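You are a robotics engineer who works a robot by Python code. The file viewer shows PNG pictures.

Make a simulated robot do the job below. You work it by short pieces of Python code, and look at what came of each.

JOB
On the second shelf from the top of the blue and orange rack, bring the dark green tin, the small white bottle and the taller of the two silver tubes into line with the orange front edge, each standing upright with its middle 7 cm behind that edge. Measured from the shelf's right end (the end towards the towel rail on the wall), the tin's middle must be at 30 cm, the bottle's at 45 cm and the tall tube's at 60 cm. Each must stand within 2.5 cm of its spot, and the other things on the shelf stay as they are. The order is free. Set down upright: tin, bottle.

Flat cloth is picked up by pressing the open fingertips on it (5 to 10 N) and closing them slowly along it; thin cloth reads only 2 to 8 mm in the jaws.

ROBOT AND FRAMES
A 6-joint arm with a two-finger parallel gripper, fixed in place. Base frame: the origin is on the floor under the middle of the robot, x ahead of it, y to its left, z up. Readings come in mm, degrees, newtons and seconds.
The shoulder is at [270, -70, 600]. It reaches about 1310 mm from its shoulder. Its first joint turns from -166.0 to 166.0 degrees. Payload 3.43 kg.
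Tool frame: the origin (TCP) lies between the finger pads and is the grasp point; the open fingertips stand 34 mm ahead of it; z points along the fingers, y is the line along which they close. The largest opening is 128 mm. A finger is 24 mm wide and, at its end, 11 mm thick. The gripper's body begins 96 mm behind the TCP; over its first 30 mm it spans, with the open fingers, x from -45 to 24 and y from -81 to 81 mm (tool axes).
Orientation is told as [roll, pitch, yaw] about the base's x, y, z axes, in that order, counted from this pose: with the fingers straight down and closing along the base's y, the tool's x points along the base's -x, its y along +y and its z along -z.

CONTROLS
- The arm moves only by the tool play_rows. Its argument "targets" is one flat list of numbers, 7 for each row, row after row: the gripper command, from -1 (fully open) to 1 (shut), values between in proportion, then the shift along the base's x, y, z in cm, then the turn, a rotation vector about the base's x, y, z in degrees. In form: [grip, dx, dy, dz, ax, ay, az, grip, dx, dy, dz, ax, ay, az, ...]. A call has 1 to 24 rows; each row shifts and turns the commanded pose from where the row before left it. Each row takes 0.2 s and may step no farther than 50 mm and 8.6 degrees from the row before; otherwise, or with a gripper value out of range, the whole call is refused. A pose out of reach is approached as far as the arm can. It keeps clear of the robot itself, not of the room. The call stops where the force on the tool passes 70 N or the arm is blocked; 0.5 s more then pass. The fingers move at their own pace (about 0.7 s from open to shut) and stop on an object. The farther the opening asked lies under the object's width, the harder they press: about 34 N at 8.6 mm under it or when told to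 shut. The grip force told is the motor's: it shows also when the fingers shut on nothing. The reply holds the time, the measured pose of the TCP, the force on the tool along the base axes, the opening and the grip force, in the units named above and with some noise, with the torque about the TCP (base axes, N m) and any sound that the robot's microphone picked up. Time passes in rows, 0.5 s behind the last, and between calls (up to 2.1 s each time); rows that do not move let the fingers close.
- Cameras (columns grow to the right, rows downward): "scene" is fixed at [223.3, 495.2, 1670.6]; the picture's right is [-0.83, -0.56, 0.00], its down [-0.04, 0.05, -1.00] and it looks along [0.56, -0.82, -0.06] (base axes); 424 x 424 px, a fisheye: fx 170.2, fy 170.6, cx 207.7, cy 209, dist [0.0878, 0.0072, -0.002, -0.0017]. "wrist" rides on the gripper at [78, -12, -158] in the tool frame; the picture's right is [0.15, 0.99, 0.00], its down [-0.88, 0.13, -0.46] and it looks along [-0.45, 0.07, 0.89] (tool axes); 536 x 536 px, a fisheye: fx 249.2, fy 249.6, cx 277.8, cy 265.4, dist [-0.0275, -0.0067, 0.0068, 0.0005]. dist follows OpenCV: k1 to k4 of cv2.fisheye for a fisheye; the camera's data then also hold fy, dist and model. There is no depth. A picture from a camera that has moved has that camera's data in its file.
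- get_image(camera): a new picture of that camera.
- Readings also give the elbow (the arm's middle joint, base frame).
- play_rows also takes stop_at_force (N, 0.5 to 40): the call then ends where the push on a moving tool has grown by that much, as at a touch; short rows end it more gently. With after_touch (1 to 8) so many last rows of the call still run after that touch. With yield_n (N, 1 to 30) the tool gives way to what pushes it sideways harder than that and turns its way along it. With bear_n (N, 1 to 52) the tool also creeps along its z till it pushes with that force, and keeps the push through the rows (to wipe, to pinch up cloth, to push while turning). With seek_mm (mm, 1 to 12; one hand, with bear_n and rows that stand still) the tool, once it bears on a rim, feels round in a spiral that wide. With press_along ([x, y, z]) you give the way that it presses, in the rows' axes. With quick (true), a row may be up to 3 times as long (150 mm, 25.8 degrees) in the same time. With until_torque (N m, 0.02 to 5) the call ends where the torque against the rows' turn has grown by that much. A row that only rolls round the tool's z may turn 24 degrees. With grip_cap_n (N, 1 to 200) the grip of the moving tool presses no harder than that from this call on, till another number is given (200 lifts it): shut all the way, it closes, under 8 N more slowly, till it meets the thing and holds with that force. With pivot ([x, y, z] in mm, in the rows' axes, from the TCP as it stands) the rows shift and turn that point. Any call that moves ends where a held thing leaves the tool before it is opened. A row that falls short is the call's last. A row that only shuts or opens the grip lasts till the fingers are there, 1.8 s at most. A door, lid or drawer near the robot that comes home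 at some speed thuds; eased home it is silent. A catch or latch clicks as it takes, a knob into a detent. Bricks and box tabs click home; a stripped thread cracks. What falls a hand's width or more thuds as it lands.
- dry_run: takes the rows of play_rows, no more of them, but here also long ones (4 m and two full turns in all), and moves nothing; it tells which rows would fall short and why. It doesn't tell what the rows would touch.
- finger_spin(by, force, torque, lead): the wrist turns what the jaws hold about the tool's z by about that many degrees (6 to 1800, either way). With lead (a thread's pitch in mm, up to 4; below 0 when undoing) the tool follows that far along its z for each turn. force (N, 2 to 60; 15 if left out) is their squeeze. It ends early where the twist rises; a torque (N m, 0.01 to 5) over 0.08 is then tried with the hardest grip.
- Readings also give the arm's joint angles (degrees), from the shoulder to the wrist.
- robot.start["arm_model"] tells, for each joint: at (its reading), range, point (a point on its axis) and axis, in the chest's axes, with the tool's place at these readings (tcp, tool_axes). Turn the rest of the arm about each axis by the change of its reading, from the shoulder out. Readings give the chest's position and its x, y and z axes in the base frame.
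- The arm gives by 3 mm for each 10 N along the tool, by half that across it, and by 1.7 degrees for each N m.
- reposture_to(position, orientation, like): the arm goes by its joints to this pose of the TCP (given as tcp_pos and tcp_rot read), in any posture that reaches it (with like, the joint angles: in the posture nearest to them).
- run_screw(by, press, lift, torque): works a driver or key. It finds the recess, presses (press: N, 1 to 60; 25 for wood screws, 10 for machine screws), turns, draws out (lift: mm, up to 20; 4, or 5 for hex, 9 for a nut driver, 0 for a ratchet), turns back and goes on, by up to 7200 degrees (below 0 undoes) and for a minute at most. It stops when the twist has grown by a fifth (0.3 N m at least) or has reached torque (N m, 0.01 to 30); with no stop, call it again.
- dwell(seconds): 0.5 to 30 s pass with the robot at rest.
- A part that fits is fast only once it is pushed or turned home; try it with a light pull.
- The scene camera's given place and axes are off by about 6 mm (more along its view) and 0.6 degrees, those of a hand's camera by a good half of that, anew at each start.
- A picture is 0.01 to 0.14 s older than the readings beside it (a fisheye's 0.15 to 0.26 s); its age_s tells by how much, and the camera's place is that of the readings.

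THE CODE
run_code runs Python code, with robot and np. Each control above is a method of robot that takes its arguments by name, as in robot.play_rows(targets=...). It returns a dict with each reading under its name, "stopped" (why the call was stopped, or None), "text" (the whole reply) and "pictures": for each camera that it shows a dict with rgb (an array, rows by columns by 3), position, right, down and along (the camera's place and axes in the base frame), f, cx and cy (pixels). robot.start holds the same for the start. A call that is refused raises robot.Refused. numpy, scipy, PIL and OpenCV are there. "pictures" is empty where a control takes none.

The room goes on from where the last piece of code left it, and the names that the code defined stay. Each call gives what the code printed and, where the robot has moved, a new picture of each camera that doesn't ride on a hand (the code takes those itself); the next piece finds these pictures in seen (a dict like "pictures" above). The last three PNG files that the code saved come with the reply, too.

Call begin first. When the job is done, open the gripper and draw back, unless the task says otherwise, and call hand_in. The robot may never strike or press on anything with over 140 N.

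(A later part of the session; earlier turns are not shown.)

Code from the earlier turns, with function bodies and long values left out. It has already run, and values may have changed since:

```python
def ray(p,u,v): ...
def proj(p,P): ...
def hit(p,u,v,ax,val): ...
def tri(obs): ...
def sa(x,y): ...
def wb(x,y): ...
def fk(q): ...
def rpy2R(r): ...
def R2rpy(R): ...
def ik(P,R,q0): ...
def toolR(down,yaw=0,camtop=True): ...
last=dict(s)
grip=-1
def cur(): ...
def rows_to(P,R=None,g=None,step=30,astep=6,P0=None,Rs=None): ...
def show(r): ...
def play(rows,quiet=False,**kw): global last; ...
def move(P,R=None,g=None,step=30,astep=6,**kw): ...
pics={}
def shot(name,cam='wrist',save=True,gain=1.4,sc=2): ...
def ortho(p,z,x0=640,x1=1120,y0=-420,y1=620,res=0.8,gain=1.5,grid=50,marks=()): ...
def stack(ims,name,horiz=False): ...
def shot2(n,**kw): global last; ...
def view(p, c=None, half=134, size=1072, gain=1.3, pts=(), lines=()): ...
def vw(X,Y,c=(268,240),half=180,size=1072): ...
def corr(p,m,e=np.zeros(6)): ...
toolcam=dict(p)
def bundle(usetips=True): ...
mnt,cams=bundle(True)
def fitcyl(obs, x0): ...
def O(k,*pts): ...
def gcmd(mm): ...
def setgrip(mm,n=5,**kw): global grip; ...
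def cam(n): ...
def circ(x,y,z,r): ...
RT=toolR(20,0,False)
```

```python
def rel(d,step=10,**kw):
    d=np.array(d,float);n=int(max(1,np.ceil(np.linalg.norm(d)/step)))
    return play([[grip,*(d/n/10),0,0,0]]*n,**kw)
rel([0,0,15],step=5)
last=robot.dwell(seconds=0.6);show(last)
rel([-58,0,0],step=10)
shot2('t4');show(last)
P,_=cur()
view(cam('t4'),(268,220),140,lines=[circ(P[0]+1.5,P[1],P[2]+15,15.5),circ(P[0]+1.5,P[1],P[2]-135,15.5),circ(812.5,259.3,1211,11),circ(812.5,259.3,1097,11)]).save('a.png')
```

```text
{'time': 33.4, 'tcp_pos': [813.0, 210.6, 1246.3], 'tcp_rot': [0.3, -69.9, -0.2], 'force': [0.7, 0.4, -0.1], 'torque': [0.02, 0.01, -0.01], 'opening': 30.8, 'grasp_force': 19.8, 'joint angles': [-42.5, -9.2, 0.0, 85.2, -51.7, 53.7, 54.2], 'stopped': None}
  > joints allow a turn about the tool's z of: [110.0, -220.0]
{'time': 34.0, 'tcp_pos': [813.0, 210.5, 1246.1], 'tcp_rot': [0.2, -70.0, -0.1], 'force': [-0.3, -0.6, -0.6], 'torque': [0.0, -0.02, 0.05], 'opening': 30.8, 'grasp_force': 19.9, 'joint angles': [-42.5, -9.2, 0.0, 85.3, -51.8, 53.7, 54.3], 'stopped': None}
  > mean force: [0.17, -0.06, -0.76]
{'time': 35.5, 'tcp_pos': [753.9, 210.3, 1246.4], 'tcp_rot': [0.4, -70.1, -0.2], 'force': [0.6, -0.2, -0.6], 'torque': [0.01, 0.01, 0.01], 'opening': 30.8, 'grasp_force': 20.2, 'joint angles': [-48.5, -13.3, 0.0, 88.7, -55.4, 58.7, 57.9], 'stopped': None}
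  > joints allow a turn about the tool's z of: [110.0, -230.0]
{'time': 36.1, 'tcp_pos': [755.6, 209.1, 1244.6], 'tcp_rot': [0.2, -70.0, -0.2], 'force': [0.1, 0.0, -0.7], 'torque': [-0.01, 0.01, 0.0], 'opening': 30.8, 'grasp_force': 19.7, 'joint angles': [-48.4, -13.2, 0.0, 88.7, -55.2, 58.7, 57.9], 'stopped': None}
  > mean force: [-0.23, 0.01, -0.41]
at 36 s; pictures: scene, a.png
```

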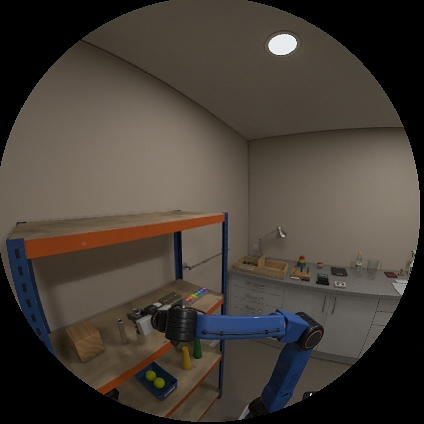

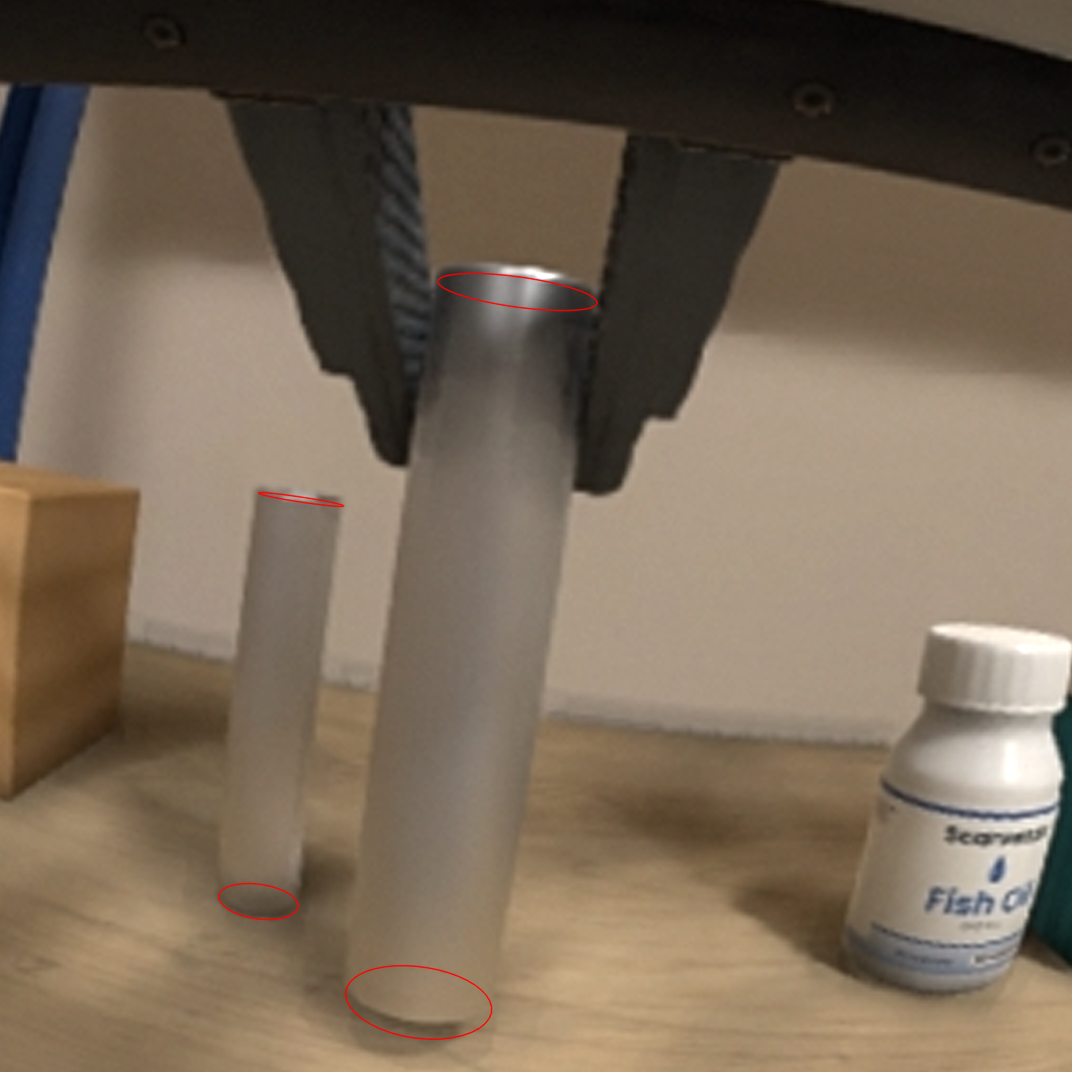

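```python
P,_=cur()
rel([753-P[0],256.5-P[1],0],step=10)
rel([0,0,-8],step=4)
r=rel([0,0,-12],step=1,stop_at_force=2)
shot2('t5');show(last)
P,_=cur()
view(cam('t5'),(268,220),140,lines=[circ(754,256.5,1097,15.5)]).save('a.png')
```

```text
{'time': 37.7, 'tcp_pos': [753.5, 257.0, 1246.0], 'tcp_rot': [0.1, -70.0, -0.1], 'force': [-1.4, 0.2, 0.4], 'torque': [-0.01, -0.02, 0.04], 'opening': 30.8, 'grasp_force': 19.9, 'joint angles': [-53.1, -9.8, 0.0, 85.8, -58.1, 62.2, 61.2], 'stopped': None}
  > joints allow a turn about the tool's z of: [110.0, -230.0]
{'time': 38.5, 'tcp_pos': [754.3, 258.3, 1237.3], 'tcp_rot': [0.1, -70.0, -0.1], 'force': [-0.3, 0.6, -0.9], 'torque': [-0.02, 0.0, 0.01], 'opening': 30.8, 'grasp_force': 19.6, 'joint angles': [-53.1, -10.0, 0.0, 87.0, -58.5, 61.7, 62.1], 'stopped': None}
  > joints allow a turn about the tool's z of: [110.0, -230.0]
{'time': 40.6, 'tcp_pos': [752.5, 258.0, 1230.9], 'tcp_rot': [0.1, -70.0, -0.1], 'force': [0.1, 0.3, -0.6], 'torque': [0.0, -0.01, -0.01], 'opening': 30.8, 'grasp_force': 20.5, 'joint angles': [-53.1, -10.2, 0.0, 87.9, -58.9, 61.3, 62.9], 'stopped': "stopped in row 8: the force on the tool changed by as much as was asked; the commanded pose now lies on the row's line, as far along as the tool got"}
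  > joints allow a turn about the tool's z of: [110.0, -230.0]
  > stopped in row 8: the force on the tool changed by as much as was asked; the commanded pose now lies on the row's line, as far along as the tool got
{'time': 41.2, 'tcp_pos': [752.5, 258.0, 1231.0], 'tcp_rot': [0.1, -70.0, -0.1], 'force': [-0.8, 0.4, -1.1], 'torque': [0.01, 0.01, 0.0], 'opening': 30.8, 'grasp_force': 19.6, 'joint angles': [-53.1, -10.2, 0.0, 87.9, -58.9, 61.3, 62.9], 'stopped': None}
  > mean force: [0.01, 0.08, -0.88]
at 41 s; pictures: scene, a.png
```

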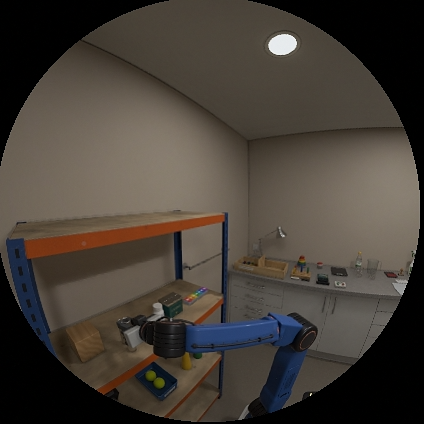

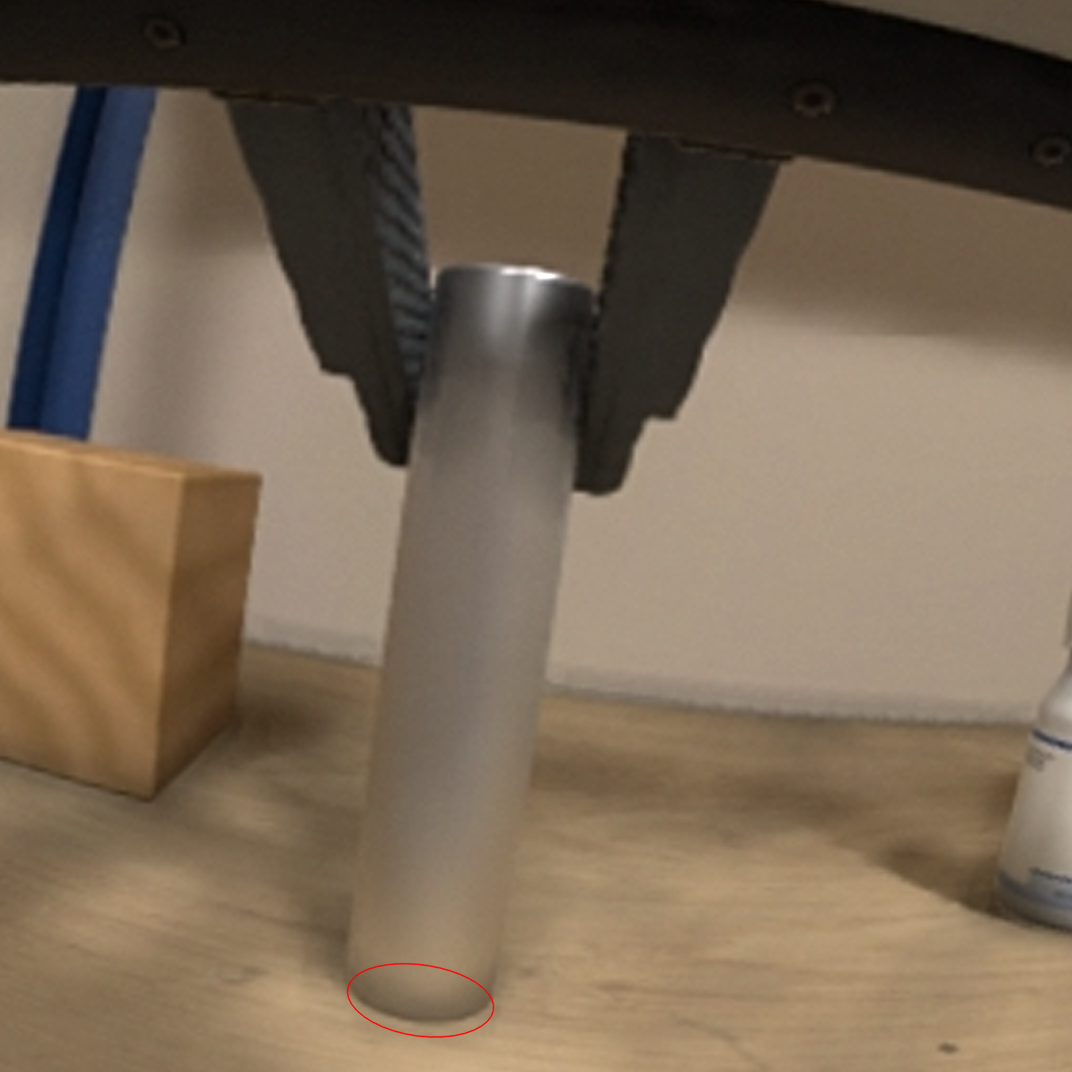

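```python
import re
def mf():
    global last
    last=robot.dwell(seconds=0.8)
    return np.array(eval(re.search(r'mean force: (\[.*?\])',last['text']).group(1)))
def settle(thr=0.3,n=5,d=0.6):
    for i in range(n):
        f=mf();print(f,last['tcp_pos'])
        if f[2]>thr: return True
        rel([0,0,-d],quiet=True)
    print(mf(),last['tcp_pos'])
settle()
```

```text
[-0.2  0.1 -0.7] [752.5, 258.0, 1231.0]
[-0.4 -0.2  1.7] [752.9, 258.4, 1230.8]
at 43 s; pictures: scene
```

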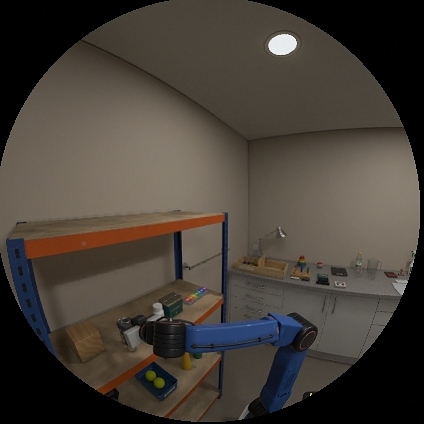

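```python
rows=[[gcmd(m),0,0,0,0,0,0] for m in (34,34,38,42,48,54,60,60,60)]
grip=gcmd(60);play(rows)
shot2('t6');show(last)
view(cam('t6'),(268,220),140,lines=[circ(754,256.5,1097,15.5)]).save('a.png')
```

```text
{'time': 45.4, 'tcp_pos': [753.6, 259.8, 1232.3], 'tcp_rot': [0.3, -69.7, -0.1], 'force': [0.0, -0.1, 0.7], 'torque': [0.03, 0.01, 0.02], 'opening': 60.2, 'grasp_force': 0.1, 'joint angles': [-53.1, -10.0, 0.0, 87.6, -58.5, 61.5, 62.7], 'stopped': None}
  > mean force: [0.21, -0.07, 0.44]
  > joints allow a turn about the tool's z of: [110.0, -230.0]
{'time': 46.0, 'tcp_pos': [753.6, 259.8, 1232.3], 'tcp_rot': [0.3, -69.7, -0.1], 'force': [-0.4, 0.3, 0.0], 'torque': [0.01, -0.04, 0.02], 'opening': 60.2, 'grasp_force': 0.0, 'joint angles': [-53.1, -10.0, 0.0, 87.6, -58.5, 61.5, 62.7], 'stopped': None}
  > mean force: [0.24, 0.02, -0.1]
at 46 s; pictures: scene, a.png
```

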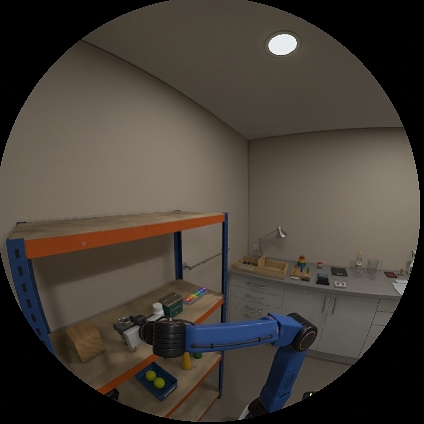

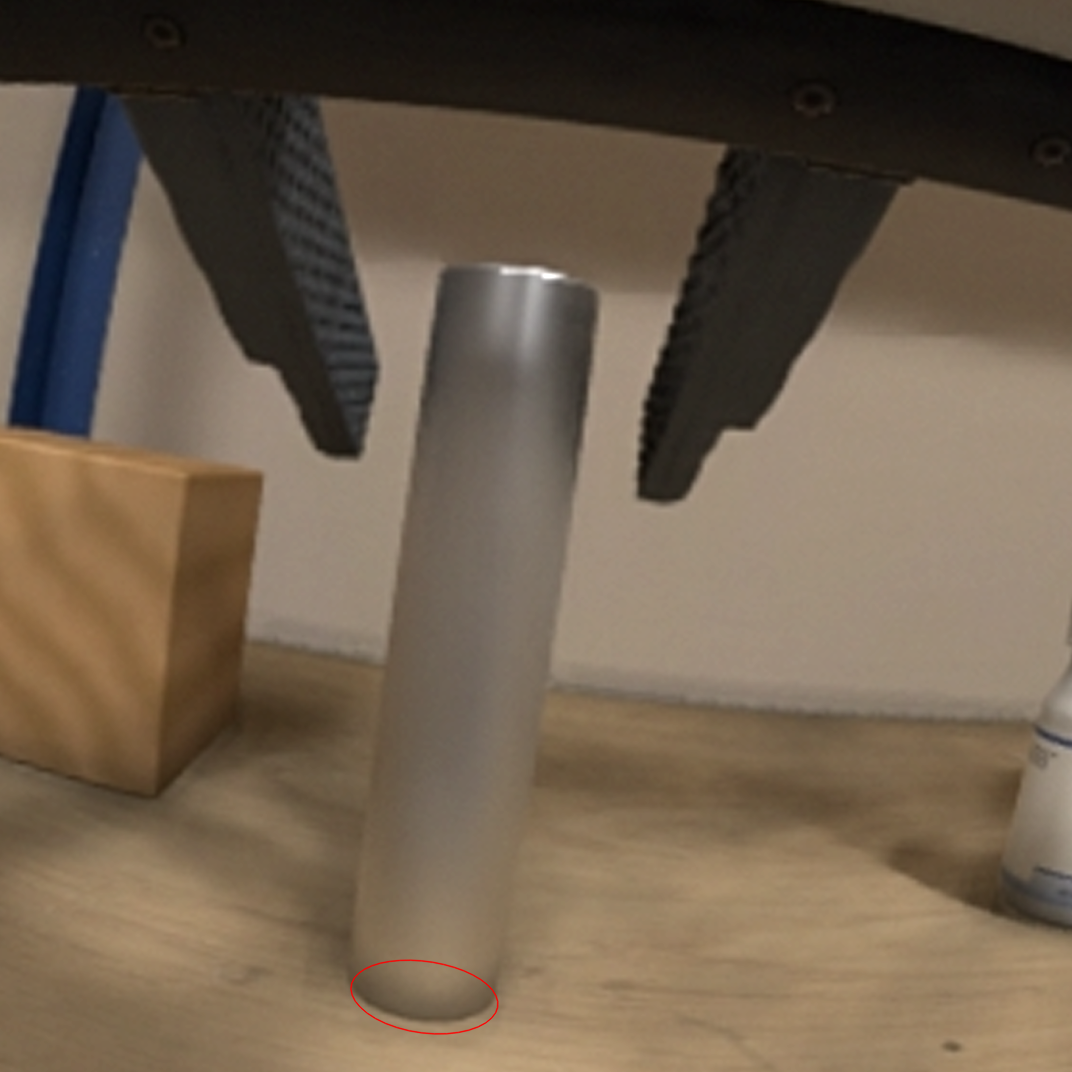

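```python
rel([-85,0,15],step=12)
tc=corr(toolcam,mnt)
for q in [(640,496),(683,499),(700,465),(722,430),(753,428),(820,300),(897,185),(360,458),(320,455),(277,365),(250,358),(128,103)]:
    print(q,hit(tc,*vw(*q,c=(268,220),half=140),0,12))
shot2('t7')
view(cam('t7'),(268,220),180,lines=[circ(754,256.5,1097,15.5),circ(754,256.5,1247,15.5),circ(812.5,259.3,1211,11)]).save('a.png')
move([670,69,1250],RT,step=25)
move([725,69,1215],toolR(25,0,False),step=15)
shot2('b1')
view(cam('b1'),(258,230),110,lines=[circ(810.3,68.8,1196,21),circ(810.3,68.8,1177,21),circ(810.3,68.8,1158,26),circ(810.3,68.8,1100,26),[(784,27.8,1186),(853,27.8,1186),(853,-74.7,1186),(784,-74.7,1186),(784,27.8,1186)]]).save('b.png')
```

```text
{'time': 48.0, 'tcp_pos': [668.8, 257.3, 1246.6], 'tcp_rot': [0.3, -69.8, -0.1], 'force': [0.4, 0.8, 0.1], 'torque': [0.0, 0.03, -0.02], 'opening': 60.2, 'grasp_force': 0.1, 'joint angles': [-63.8, -13.9, 0.0, 89.1, -62.4, 71.7, 65.9], 'stopped': None}
  > joints allow a turn about the tool's z of: [100.0, -230.0]
(640, 496) [ 12.  -31.1  31.9]
(683, 499) [ 12.  -40.3  30.4]
(700, 465) [ 12.  -39.8  10. ]
(722, 430) [ 12.  -40.3  -7.7]
(753, 428) [ 12.  -45.5 -10.2]
(820, 300) [ 12.  -44.2 -54.2]
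(897, 185) [ 12.  -45.8 -80.7]
(360, 458) [12.  30.3 32.5]
(320, 455) [12.  39.8 34.6]
(277, 365) [12.  40.4 -9.7]
(250, 358) [ 12.   45.3 -11.1]
(128, 103) [ 12.   46.2 -79.4]
{'time': 50.6, 'tcp_pos': [670.0, 70.3, 1248.6], 'tcp_rot': [0.1, -69.9, 0.0], 'force': [0.5, 0.7, 0.7], 'torque': [0.0, 0.0, 0.03], 'opening': 60.2, 'grasp_force': 0.0, 'joint angles': [-40.9, -27.8, 0.0, 97.7, -47.4, 56.6, 47.3], 'stopped': None}
  > joints allow a turn about the tool's z of: [120.0, -220.0]
{'time': 52.1, 'tcp_pos': [724.3, 68.0, 1217.3], 'tcp_rot': [-0.1, -65.3, 0.1], 'force': [0.4, -0.2, -0.4], 'torque': [0.0, 0.0, 0.02], 'opening': 60.2, 'grasp_force': 0.1, 'joint angles': [-31.9, -23.8, 0.0, 97.2, -38.1, 51.7, 40.4], 'stopped': None}
  > joints allow a turn about the tool's z of: [130.0, -210.0]
at 53 s; pictures: scene, a.png, b.png
```

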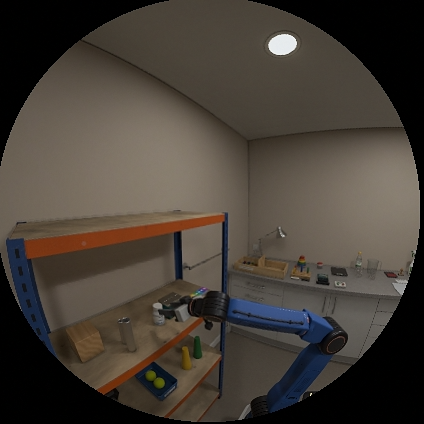

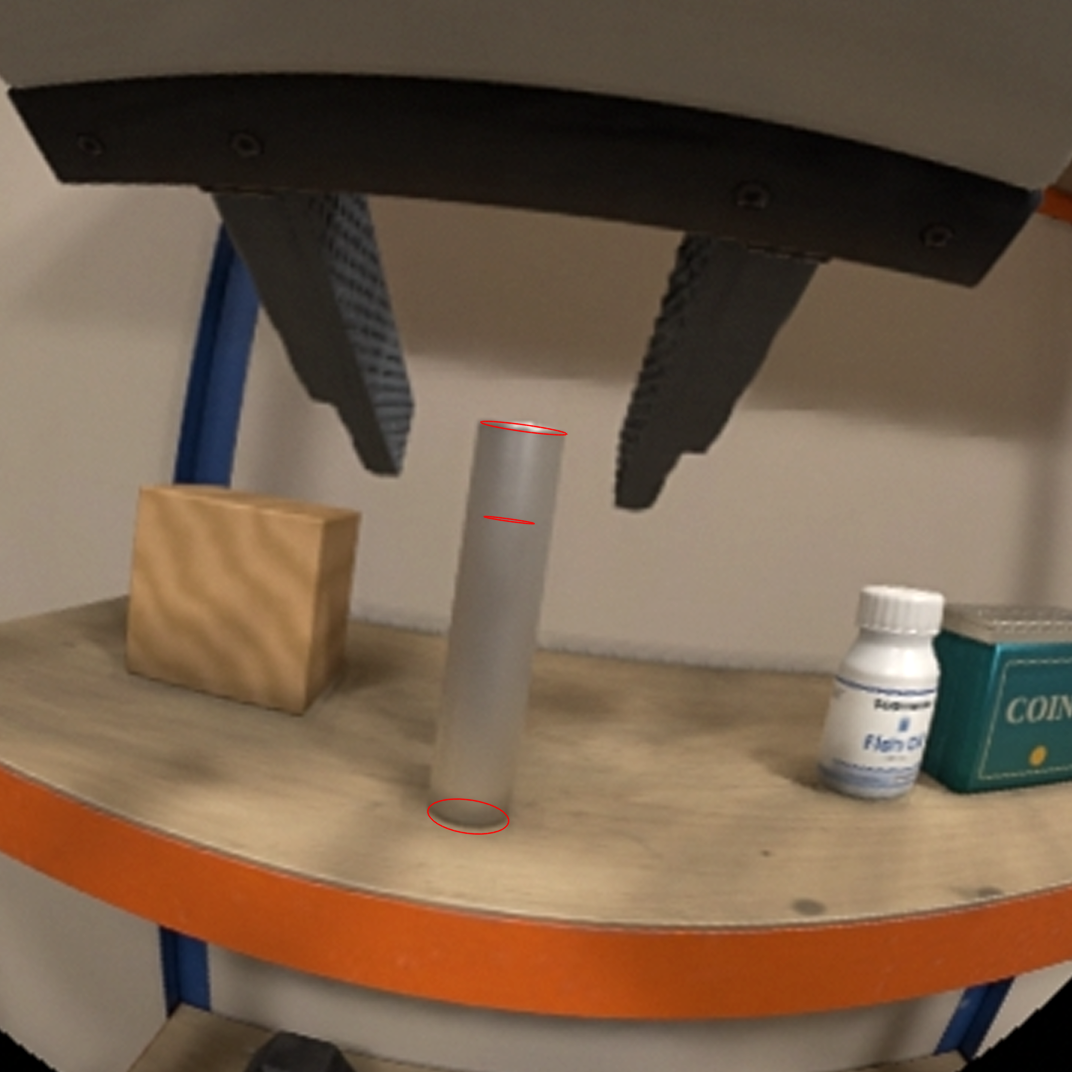

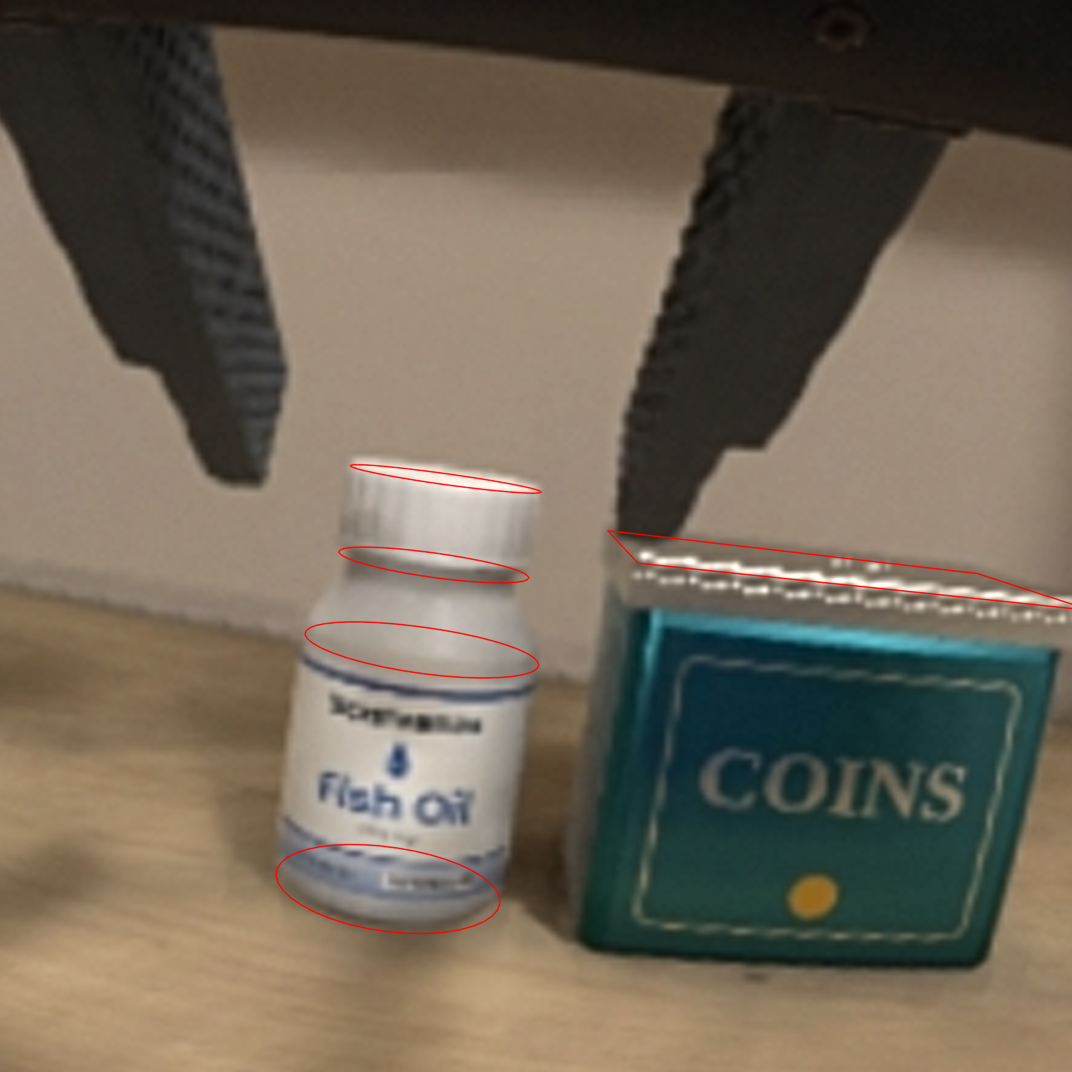

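```python
RB=toolR(25,0,False)
setgrip(50,n=3,quiet=True)
move([755,69.3,1214],RB,step=10)
shot2('b2')
BL=[circ(810.3,68.8,1196,21),circ(810.3,68.8,1177,21),circ(810.3,68.8,1158,26),circ(810.3,68.8,1100,26),[(784,27.8,1186),(853,27.8,1186),(853,-74.7,1186),(784,-74.7,1186),(784,27.8,1186)]]
view(cam('b2'),(262,235),100,lines=BL).save('a.png')
print(cur()[0],R2rpy(cur()[1]))
# cap centre in tool frame
pc=cam('b2')
```

```text
{'time': 55.3, 'tcp_pos': [753.8, 68.8, 1212.5], 'tcp_rot': [0.0, -65.3, -0.2], 'force': [0.2, 0.3, 0.1], 'torque': [0.0, 0.01, 0.03], 'opening': 50.1, 'grasp_force': 0.0, 'joint angles': [-28.9, -21.5, 0.0, 96.3, -36.0, 48.9, 38.6], 'stopped': None}
  > joints allow a turn about the tool's z of: [130.0, -210.0]
[ 754.1   68.8 1212.6] [ -0.  -65.3  -0.2]
at 56 s; pictures: scene, a.png
```

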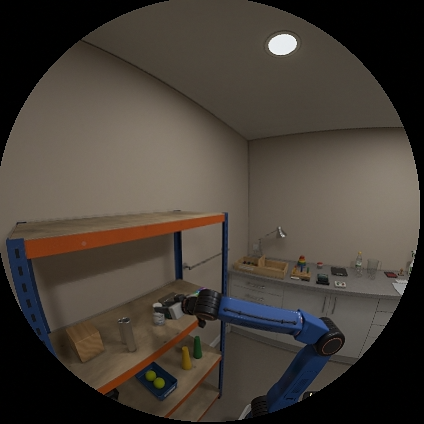

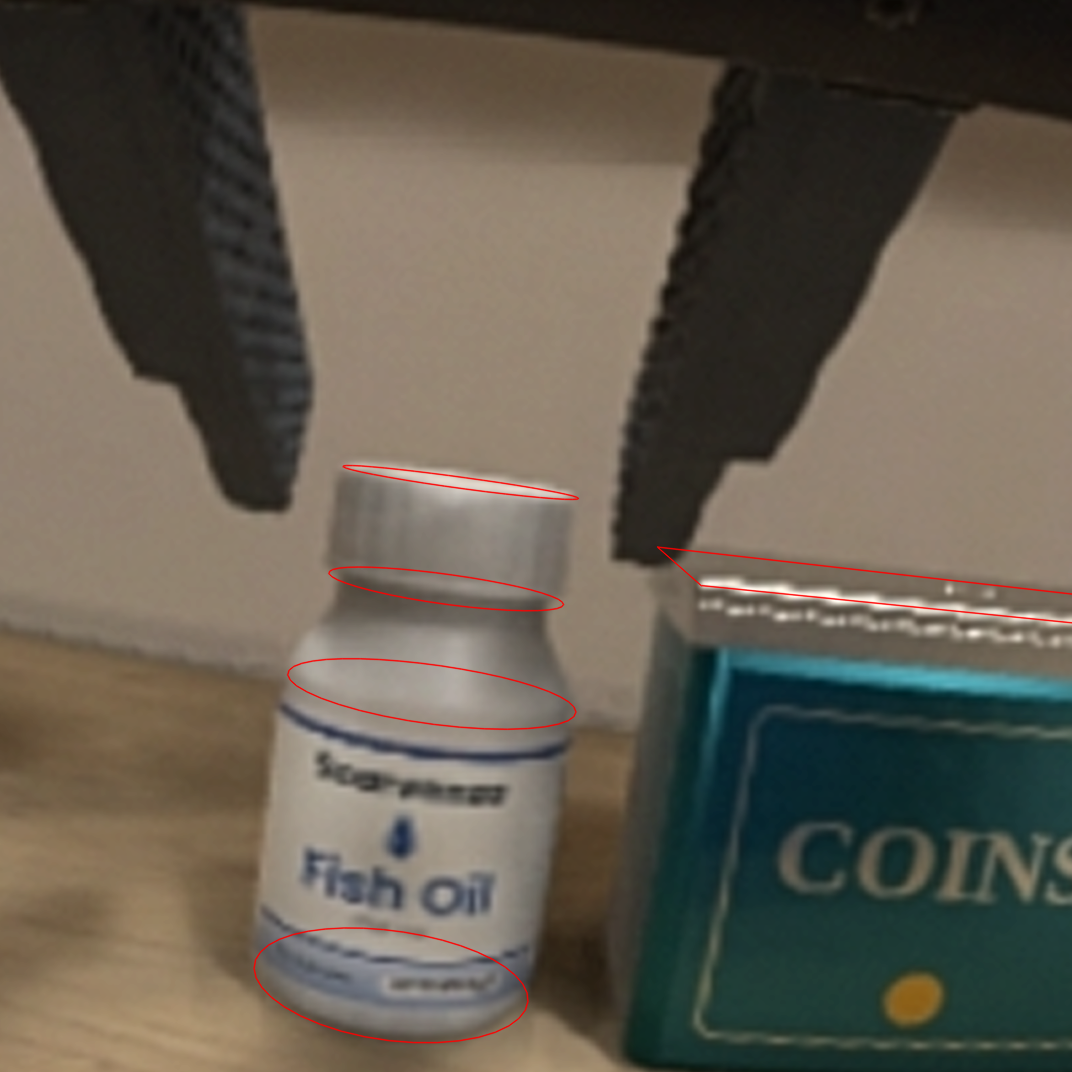

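```python
P,_=cur()
rel(np.array([794,69.7,1197])-P,step=4,stop_at_force=3)
shot2('b3');show(last)
view(cam('b3'),(262,235),110,lines=BL).save('a.png')
```

```text
{'time': 58.6, 'tcp_pos': [795.1, 70.5, 1197.2], 'tcp_rot': [0.0, -65.3, -0.2], 'force': [0.1, 0.2, 0.0], 'torque': [0.01, -0.02, -0.02], 'opening': 50.1, 'grasp_force': 0.1, 'joint angles': [-25.7, -18.5, 0.0, 96.3, -34.5, 44.7, 37.4], 'stopped': None}
  > joints allow a turn about the tool's z of: [130.0, -210.0]
{'time': 59.2, 'tcp_pos': [794.9, 70.5, 1197.3], 'tcp_rot': [0.0, -65.3, -0.2], 'force': [-0.6, -0.2, 0.5], 'torque': [0.01, -0.01, -0.05], 'opening': 50.1, 'grasp_force': 0.0, 'joint angles': [-25.7, -18.5, 0.0, 96.3, -34.5, 44.7, 37.5], 'stopped': None}
  > mean force: [0.22, 0.19, -0.13]
at 59 s; pictures: scene, a.png
```

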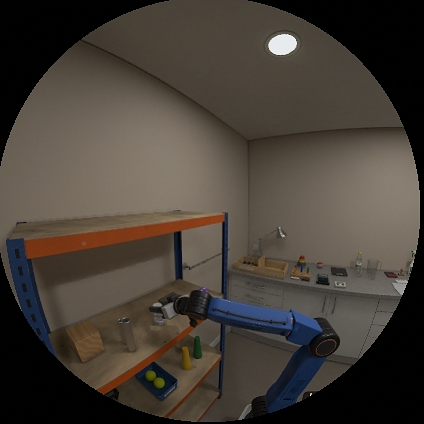

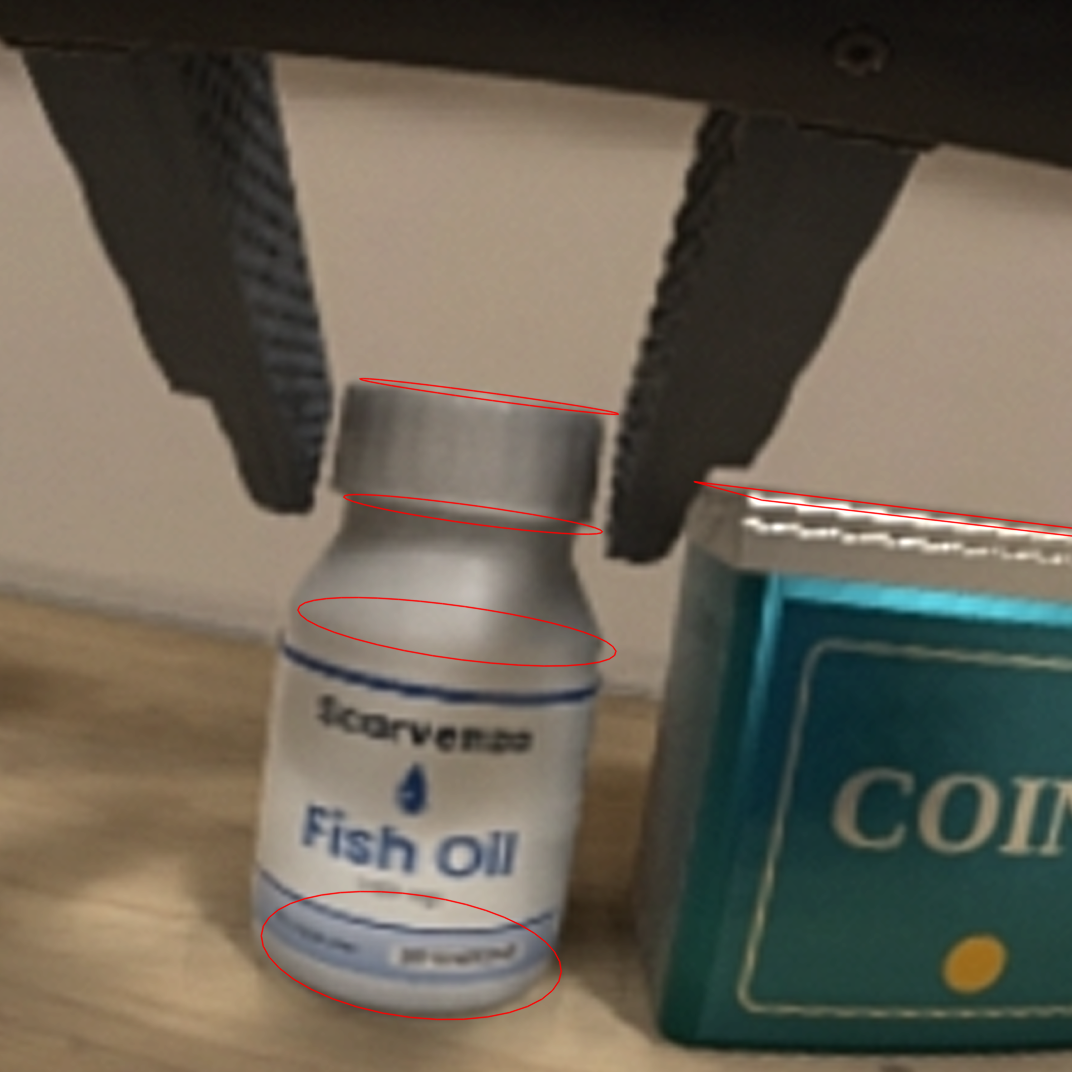

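```python
setgrip(0,n=8,grip_cap_n=20)
bz0=cur()[0].copy()
rel([0,0,6],step=2)
shot2('b4');show(last)
view(cam('b4'),(262,235),110,lines=BL).save('a.png')
```

```text
{'time': 61.6, 'tcp_pos': [794.8, 70.4, 1197.7], 'tcp_rot': [0.1, -65.2, -0.4], 'force': [-0.1, 0.9, 0.2], 'torque': [0.01, 0.0, 0.01], 'opening': 42.8, 'grasp_force': 20.2, 'joint angles': [-25.7, -18.5, 0.0, 96.2, -34.1, 44.9, 37.2], 'stopped': None}
  > mean force: [0.1, 0.02, 0.12]
  > joints allow a turn about the tool's z of: [130.0, -210.0]
{'time': 62.5, 'tcp_pos': [795.3, 70.3, 1203.3], 'tcp_rot': [0.2, -65.1, -0.5], 'force': [0.2, -0.3, -0.7], 'torque': [0.01, -0.01, 0.0], 'opening': 42.8, 'grasp_force': 20.4, 'joint angles': [-25.6, -18.3, 0.0, 95.4, -33.6, 45.4, 36.6], 'stopped': None}
  > joints allow a turn about the tool's z of: [130.0, -210.0]
{'time': 63.1, 'tcp_pos': [795.3, 70.2, 1203.3], 'tcp_rot': [0.1, -65.2, -0.4], 'force': [0.4, -1.0, -0.2], 'torque': [-0.01, 0.01, -0.01], 'opening': 42.8, 'grasp_force': 19.9, 'joint angles': [-25.6, -18.3, 0.0, 95.4, -33.7, 45.3, 36.6], 'stopped': None}
  > mean force: [0.05, 0.13, -1.34]
at 63 s; pictures: scene, a.png
```

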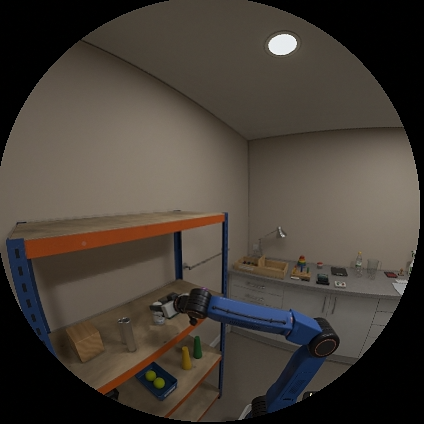

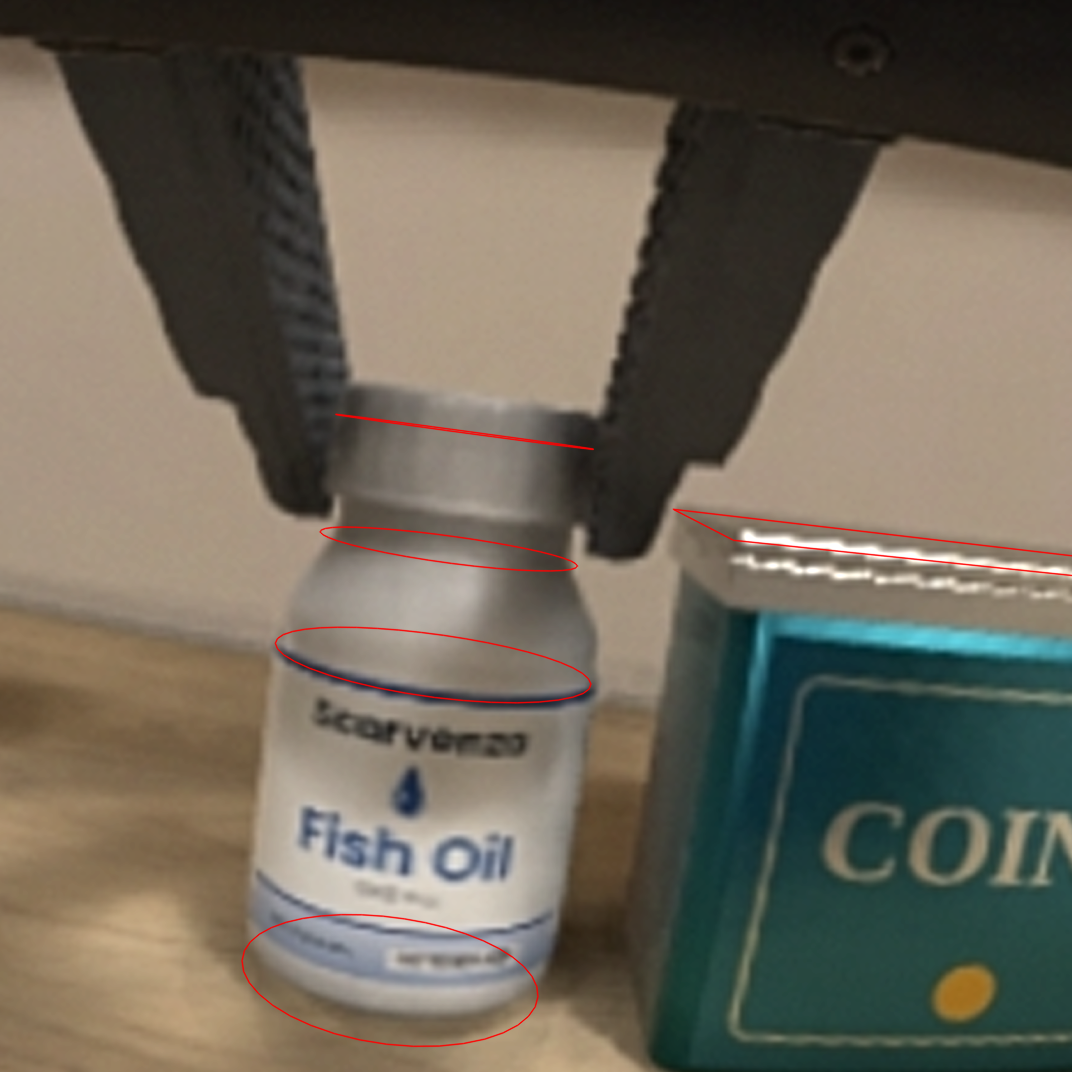

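```python
rel([0,10,9],step=5,quiet=True)
P,_=cur()
rel([739-P[0],106.5-P[1],0],step=10)
rel([0,0,-9],step=4,quiet=True)
rel([0,0,-12],step=1,stop_at_force=2.5)
settle(thr=0.0)
shot2('b5')
view(cam('b5'),(262,235),130,lines=[circ(754.5,106.5,1100,26),circ(754.5,106.5,1196,21)]).save('a.png')
```

```text
{'time': 66.4, 'tcp_pos': [739.4, 105.6, 1212.3], 'tcp_rot': [-0.7, -65.2, 0.3], 'force': [0.6, 0.2, 0.3], 'torque': [0.01, 0.03, -0.01], 'opening': 42.7, 'grasp_force': 19.6, 'joint angles': [-36.6, -20.7, 0.0, 95.8, -42.7, 53.6, 45.9], 'stopped': None}
  > joints allow a turn about the tool's z of: [120.0, -210.0]
{'time': 68.2, 'tcp_pos': [737.8, 104.6, 1212.3], 'tcp_rot': [-0.4, -65.5, 0.0], 'force': [0.1, -1.8, 2.2], 'torque': [-0.08, 0.0, -0.02], 'opening': 43.0, 'grasp_force': 19.1, 'joint angles': [-36.9, -21.1, 0.0, 96.5, -43.6, 53.3, 46.8], 'stopped': "stopped in row 2: the force on the tool changed by as much as was asked; the commanded pose now lies on the row's line, as far along as the tool got"}
  > joints allow a turn about the tool's z of: [120.0, -210.0]
  > stopped in row 2: the force on the tool changed by as much as was asked; the commanded pose now lies on the row's line, as far along as the tool got
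[-0.1 -0.6  3.5] [738.0, 104.7, 1212.4]
at 70 s; pictures: scene, a.png
```

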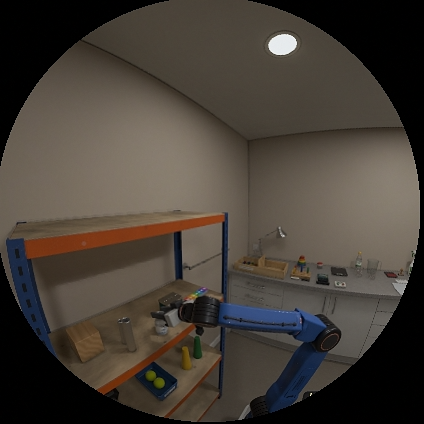

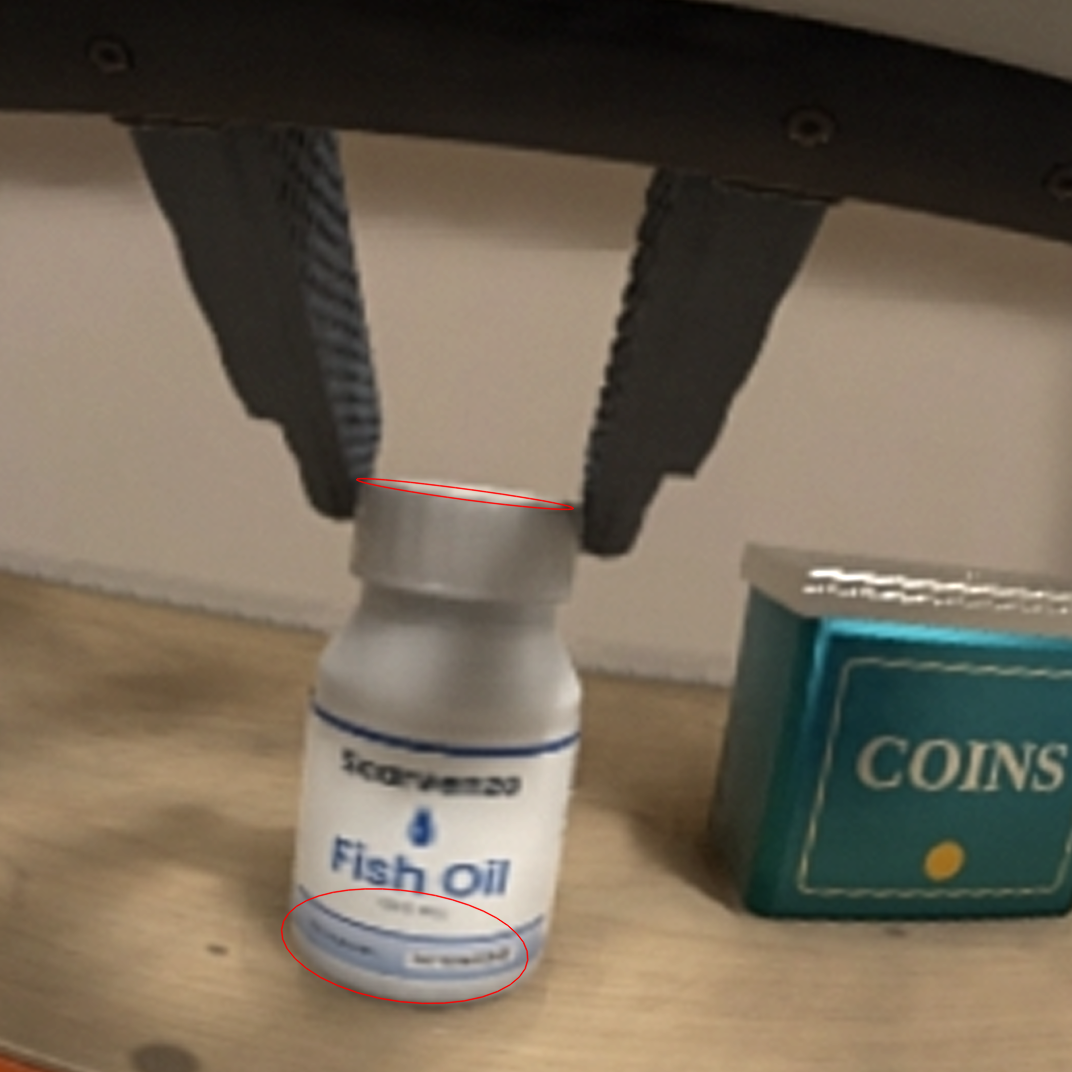

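```python
print(last['text'])
rows=[[gcmd(m),0,0,0,0,0,0] for m in (46,46,50,55,62,70,70,70)]
grip=gcmd(70);play(rows)
shot2('b6')
view(cam('b6'),(262,235),130,lines=[circ(754.5,106.5,1100,26),circ(754.5,106.5,1196,21)]).save('a.png')
rel([-45,0,30],step=10)
shot2('b7')
view(cam('b7'),(262,235),180,lines=[circ(754.5,106.5,1100,26),circ(754.5,106.5,1196,21)]).save('b.png')
```

```text
time: 69.5
tcp_pos: [738.0, 104.7, 1212.4]
tcp_rot: [0.1, -65.2, -0.1]
force: [0.4, 0.0, 3.1]
mean force: [-0.99, -0.41, 3.67]
torque: [0.04, 0.01, 0.0]
opening: 43.0
grasp_force: 19.2
joint angles: [-36.5, -21.0, 0.0, 96.2, -42.4, 53.2, 46.0]
elbow: [138.3, -166.2, 1150.9]
chest position: [271.1, -1.0, 599.6]
chest axes: [[1.0, 0.0, -0.001], [0.0, 1.0, 0.0007], [0.001, -0.0007, 1.0]]
{'time': 71.5, 'tcp_pos': [738.3, 104.9, 1211.8], 'tcp_rot': [0.0, -65.2, 0.0], 'force': [0.2, 0.1, -0.1], 'torque': [0.01, 0.02, 0.03], 'opening': 69.7, 'grasp_force': 0.0, 'joint angles': [-36.5, -21.0, 0.0, 96.3, -42.5, 53.2, 45.9], 'stopped': None}
  > mean force: [0.02, -0.1, 1.31]
  > joints allow a turn about the tool's z of: [120.0, -210.0]
{'time': 73.7, 'tcp_pos': [693.5, 105.3, 1240.9], 'tcp_rot': [0.0, -65.2, 0.0], 'force': [-0.4, -0.2, 0.1], 'torque': [0.01, 0.01, 0.02], 'opening': 69.7, 'grasp_force': 0.0, 'joint angles': [-42.2, -23.1, 0.0, 93.8, -44.6, 60.3, 46.8], 'stopped': None}
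  > joints allow a turn about the tool's z of: [120.0, -220.0]
at 74 s; pictures: scene, a.png, b.png
```

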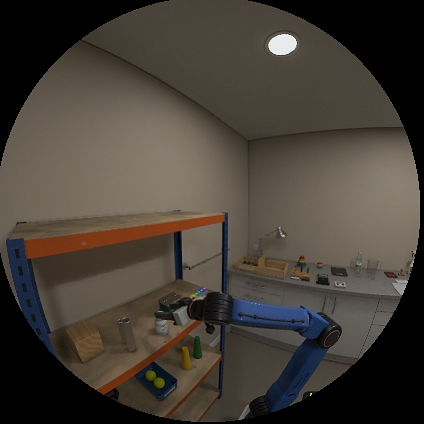

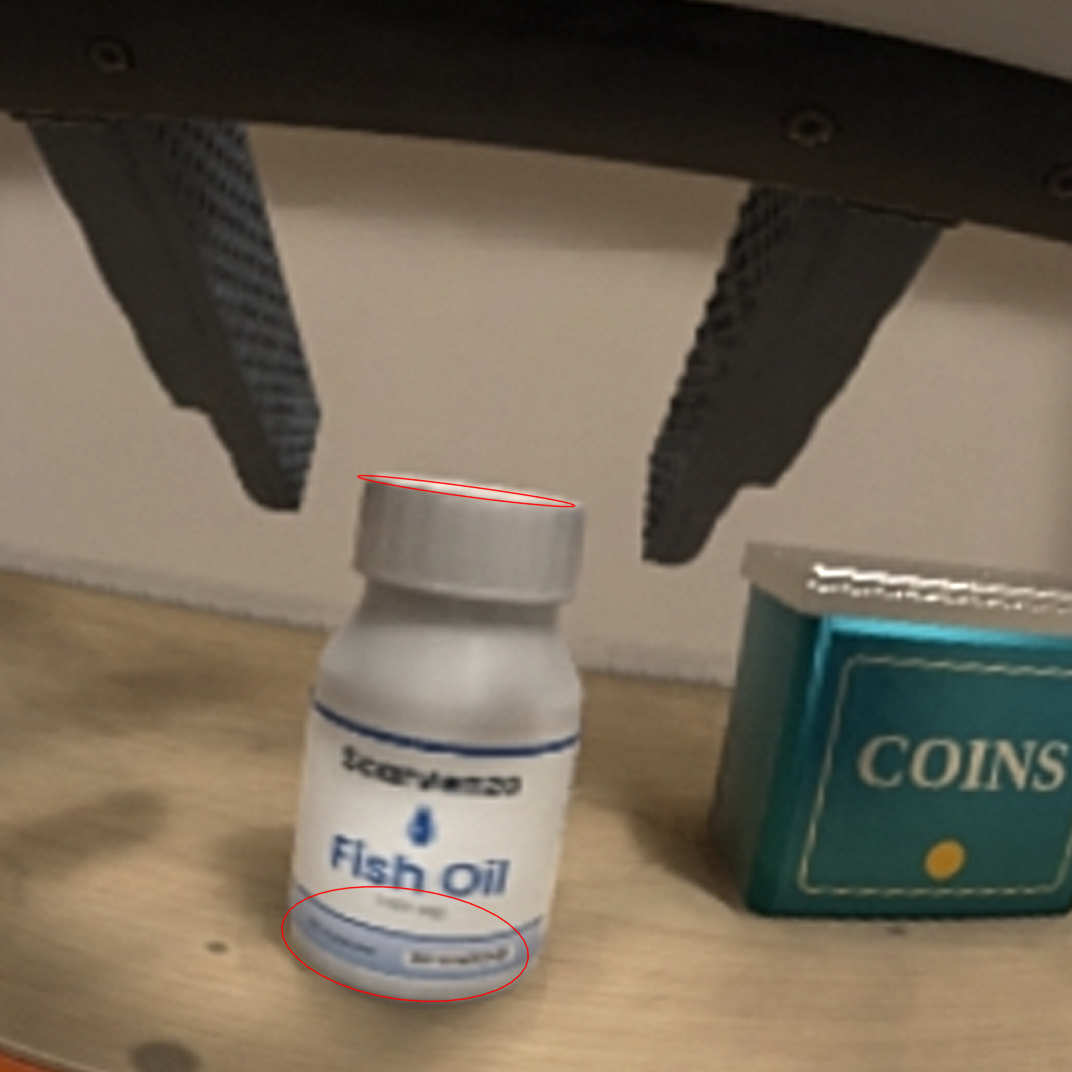

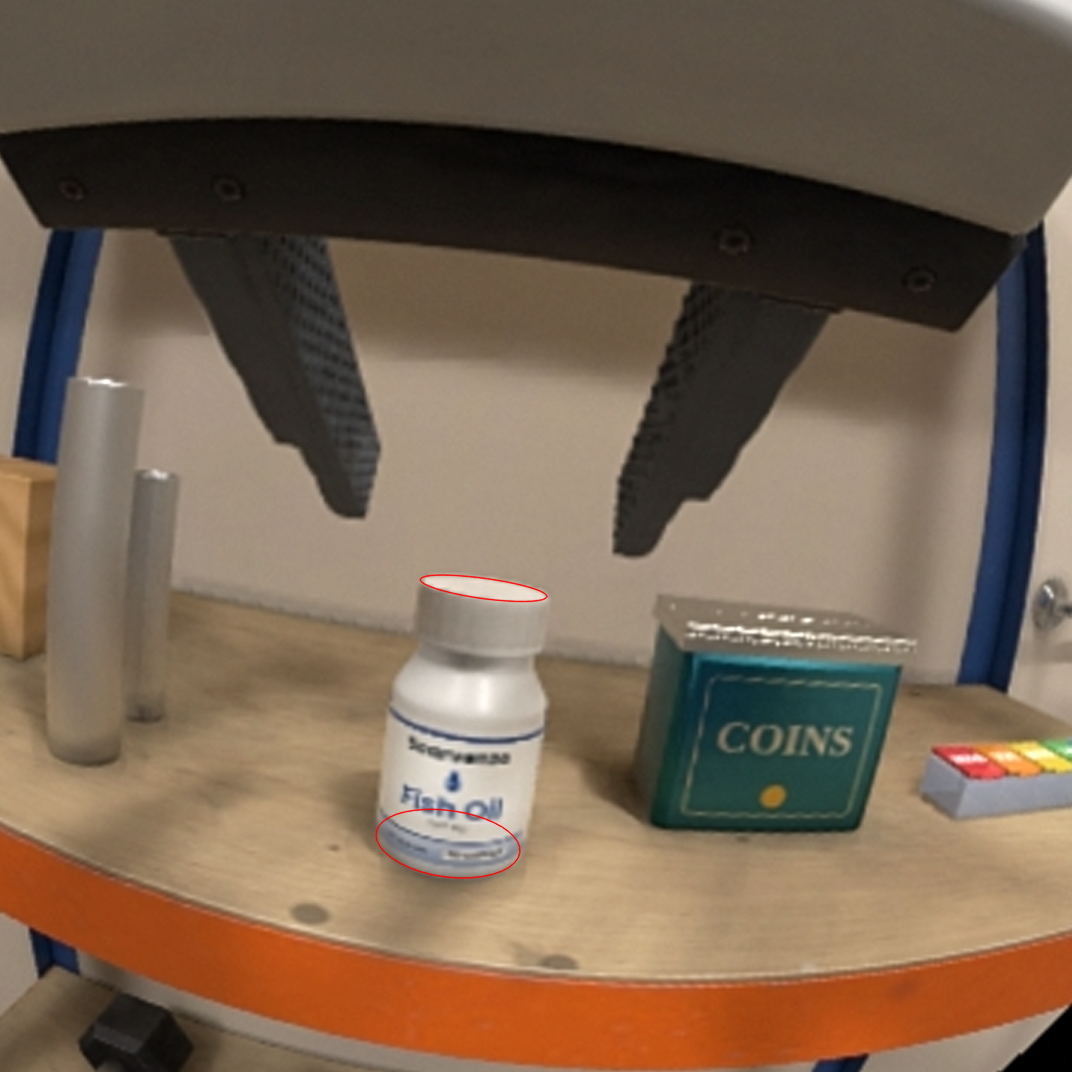

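```python
move([690,-23.4,1240],RB,step=20,quiet=True)
setgrip(128,n=4,quiet=True,grip_cap_n=200)
move([727,-23.4,1181],RB,step=12)
shot2('c1')
def box(x,y,z,a,b): return [(x-a,y+b,z),(x+a,y+b,z),(x+a,y-b,z),(x-a,y-b,z),(x-a,y+b,z)]
TL=[box(818.5,-23.4,1186,34.5,51.3),box(818.5,-23.4,1097,32,48.5)]
view(cam('c1'),(268,240),170,lines=TL).save('a.png')
```

```text
{'time': 79.5, 'tcp_pos': [727.6, -22.7, 1179.0], 'tcp_rot': [-0.4, -64.9, 0.1], 'force': [-0.4, -0.7, -0.4], 'torque': [-0.03, 0.01, -0.01], 'opening': 127.7, 'grasp_force': 0.1, 'joint angles': [-12.3, -27.9, 0.0, 104.1, -17.7, 40.8, 18.7], 'stopped': None}
  > joints allow a turn about the tool's z of: [150.0, -190.0]
at 80 s; pictures: scene, a.png
```

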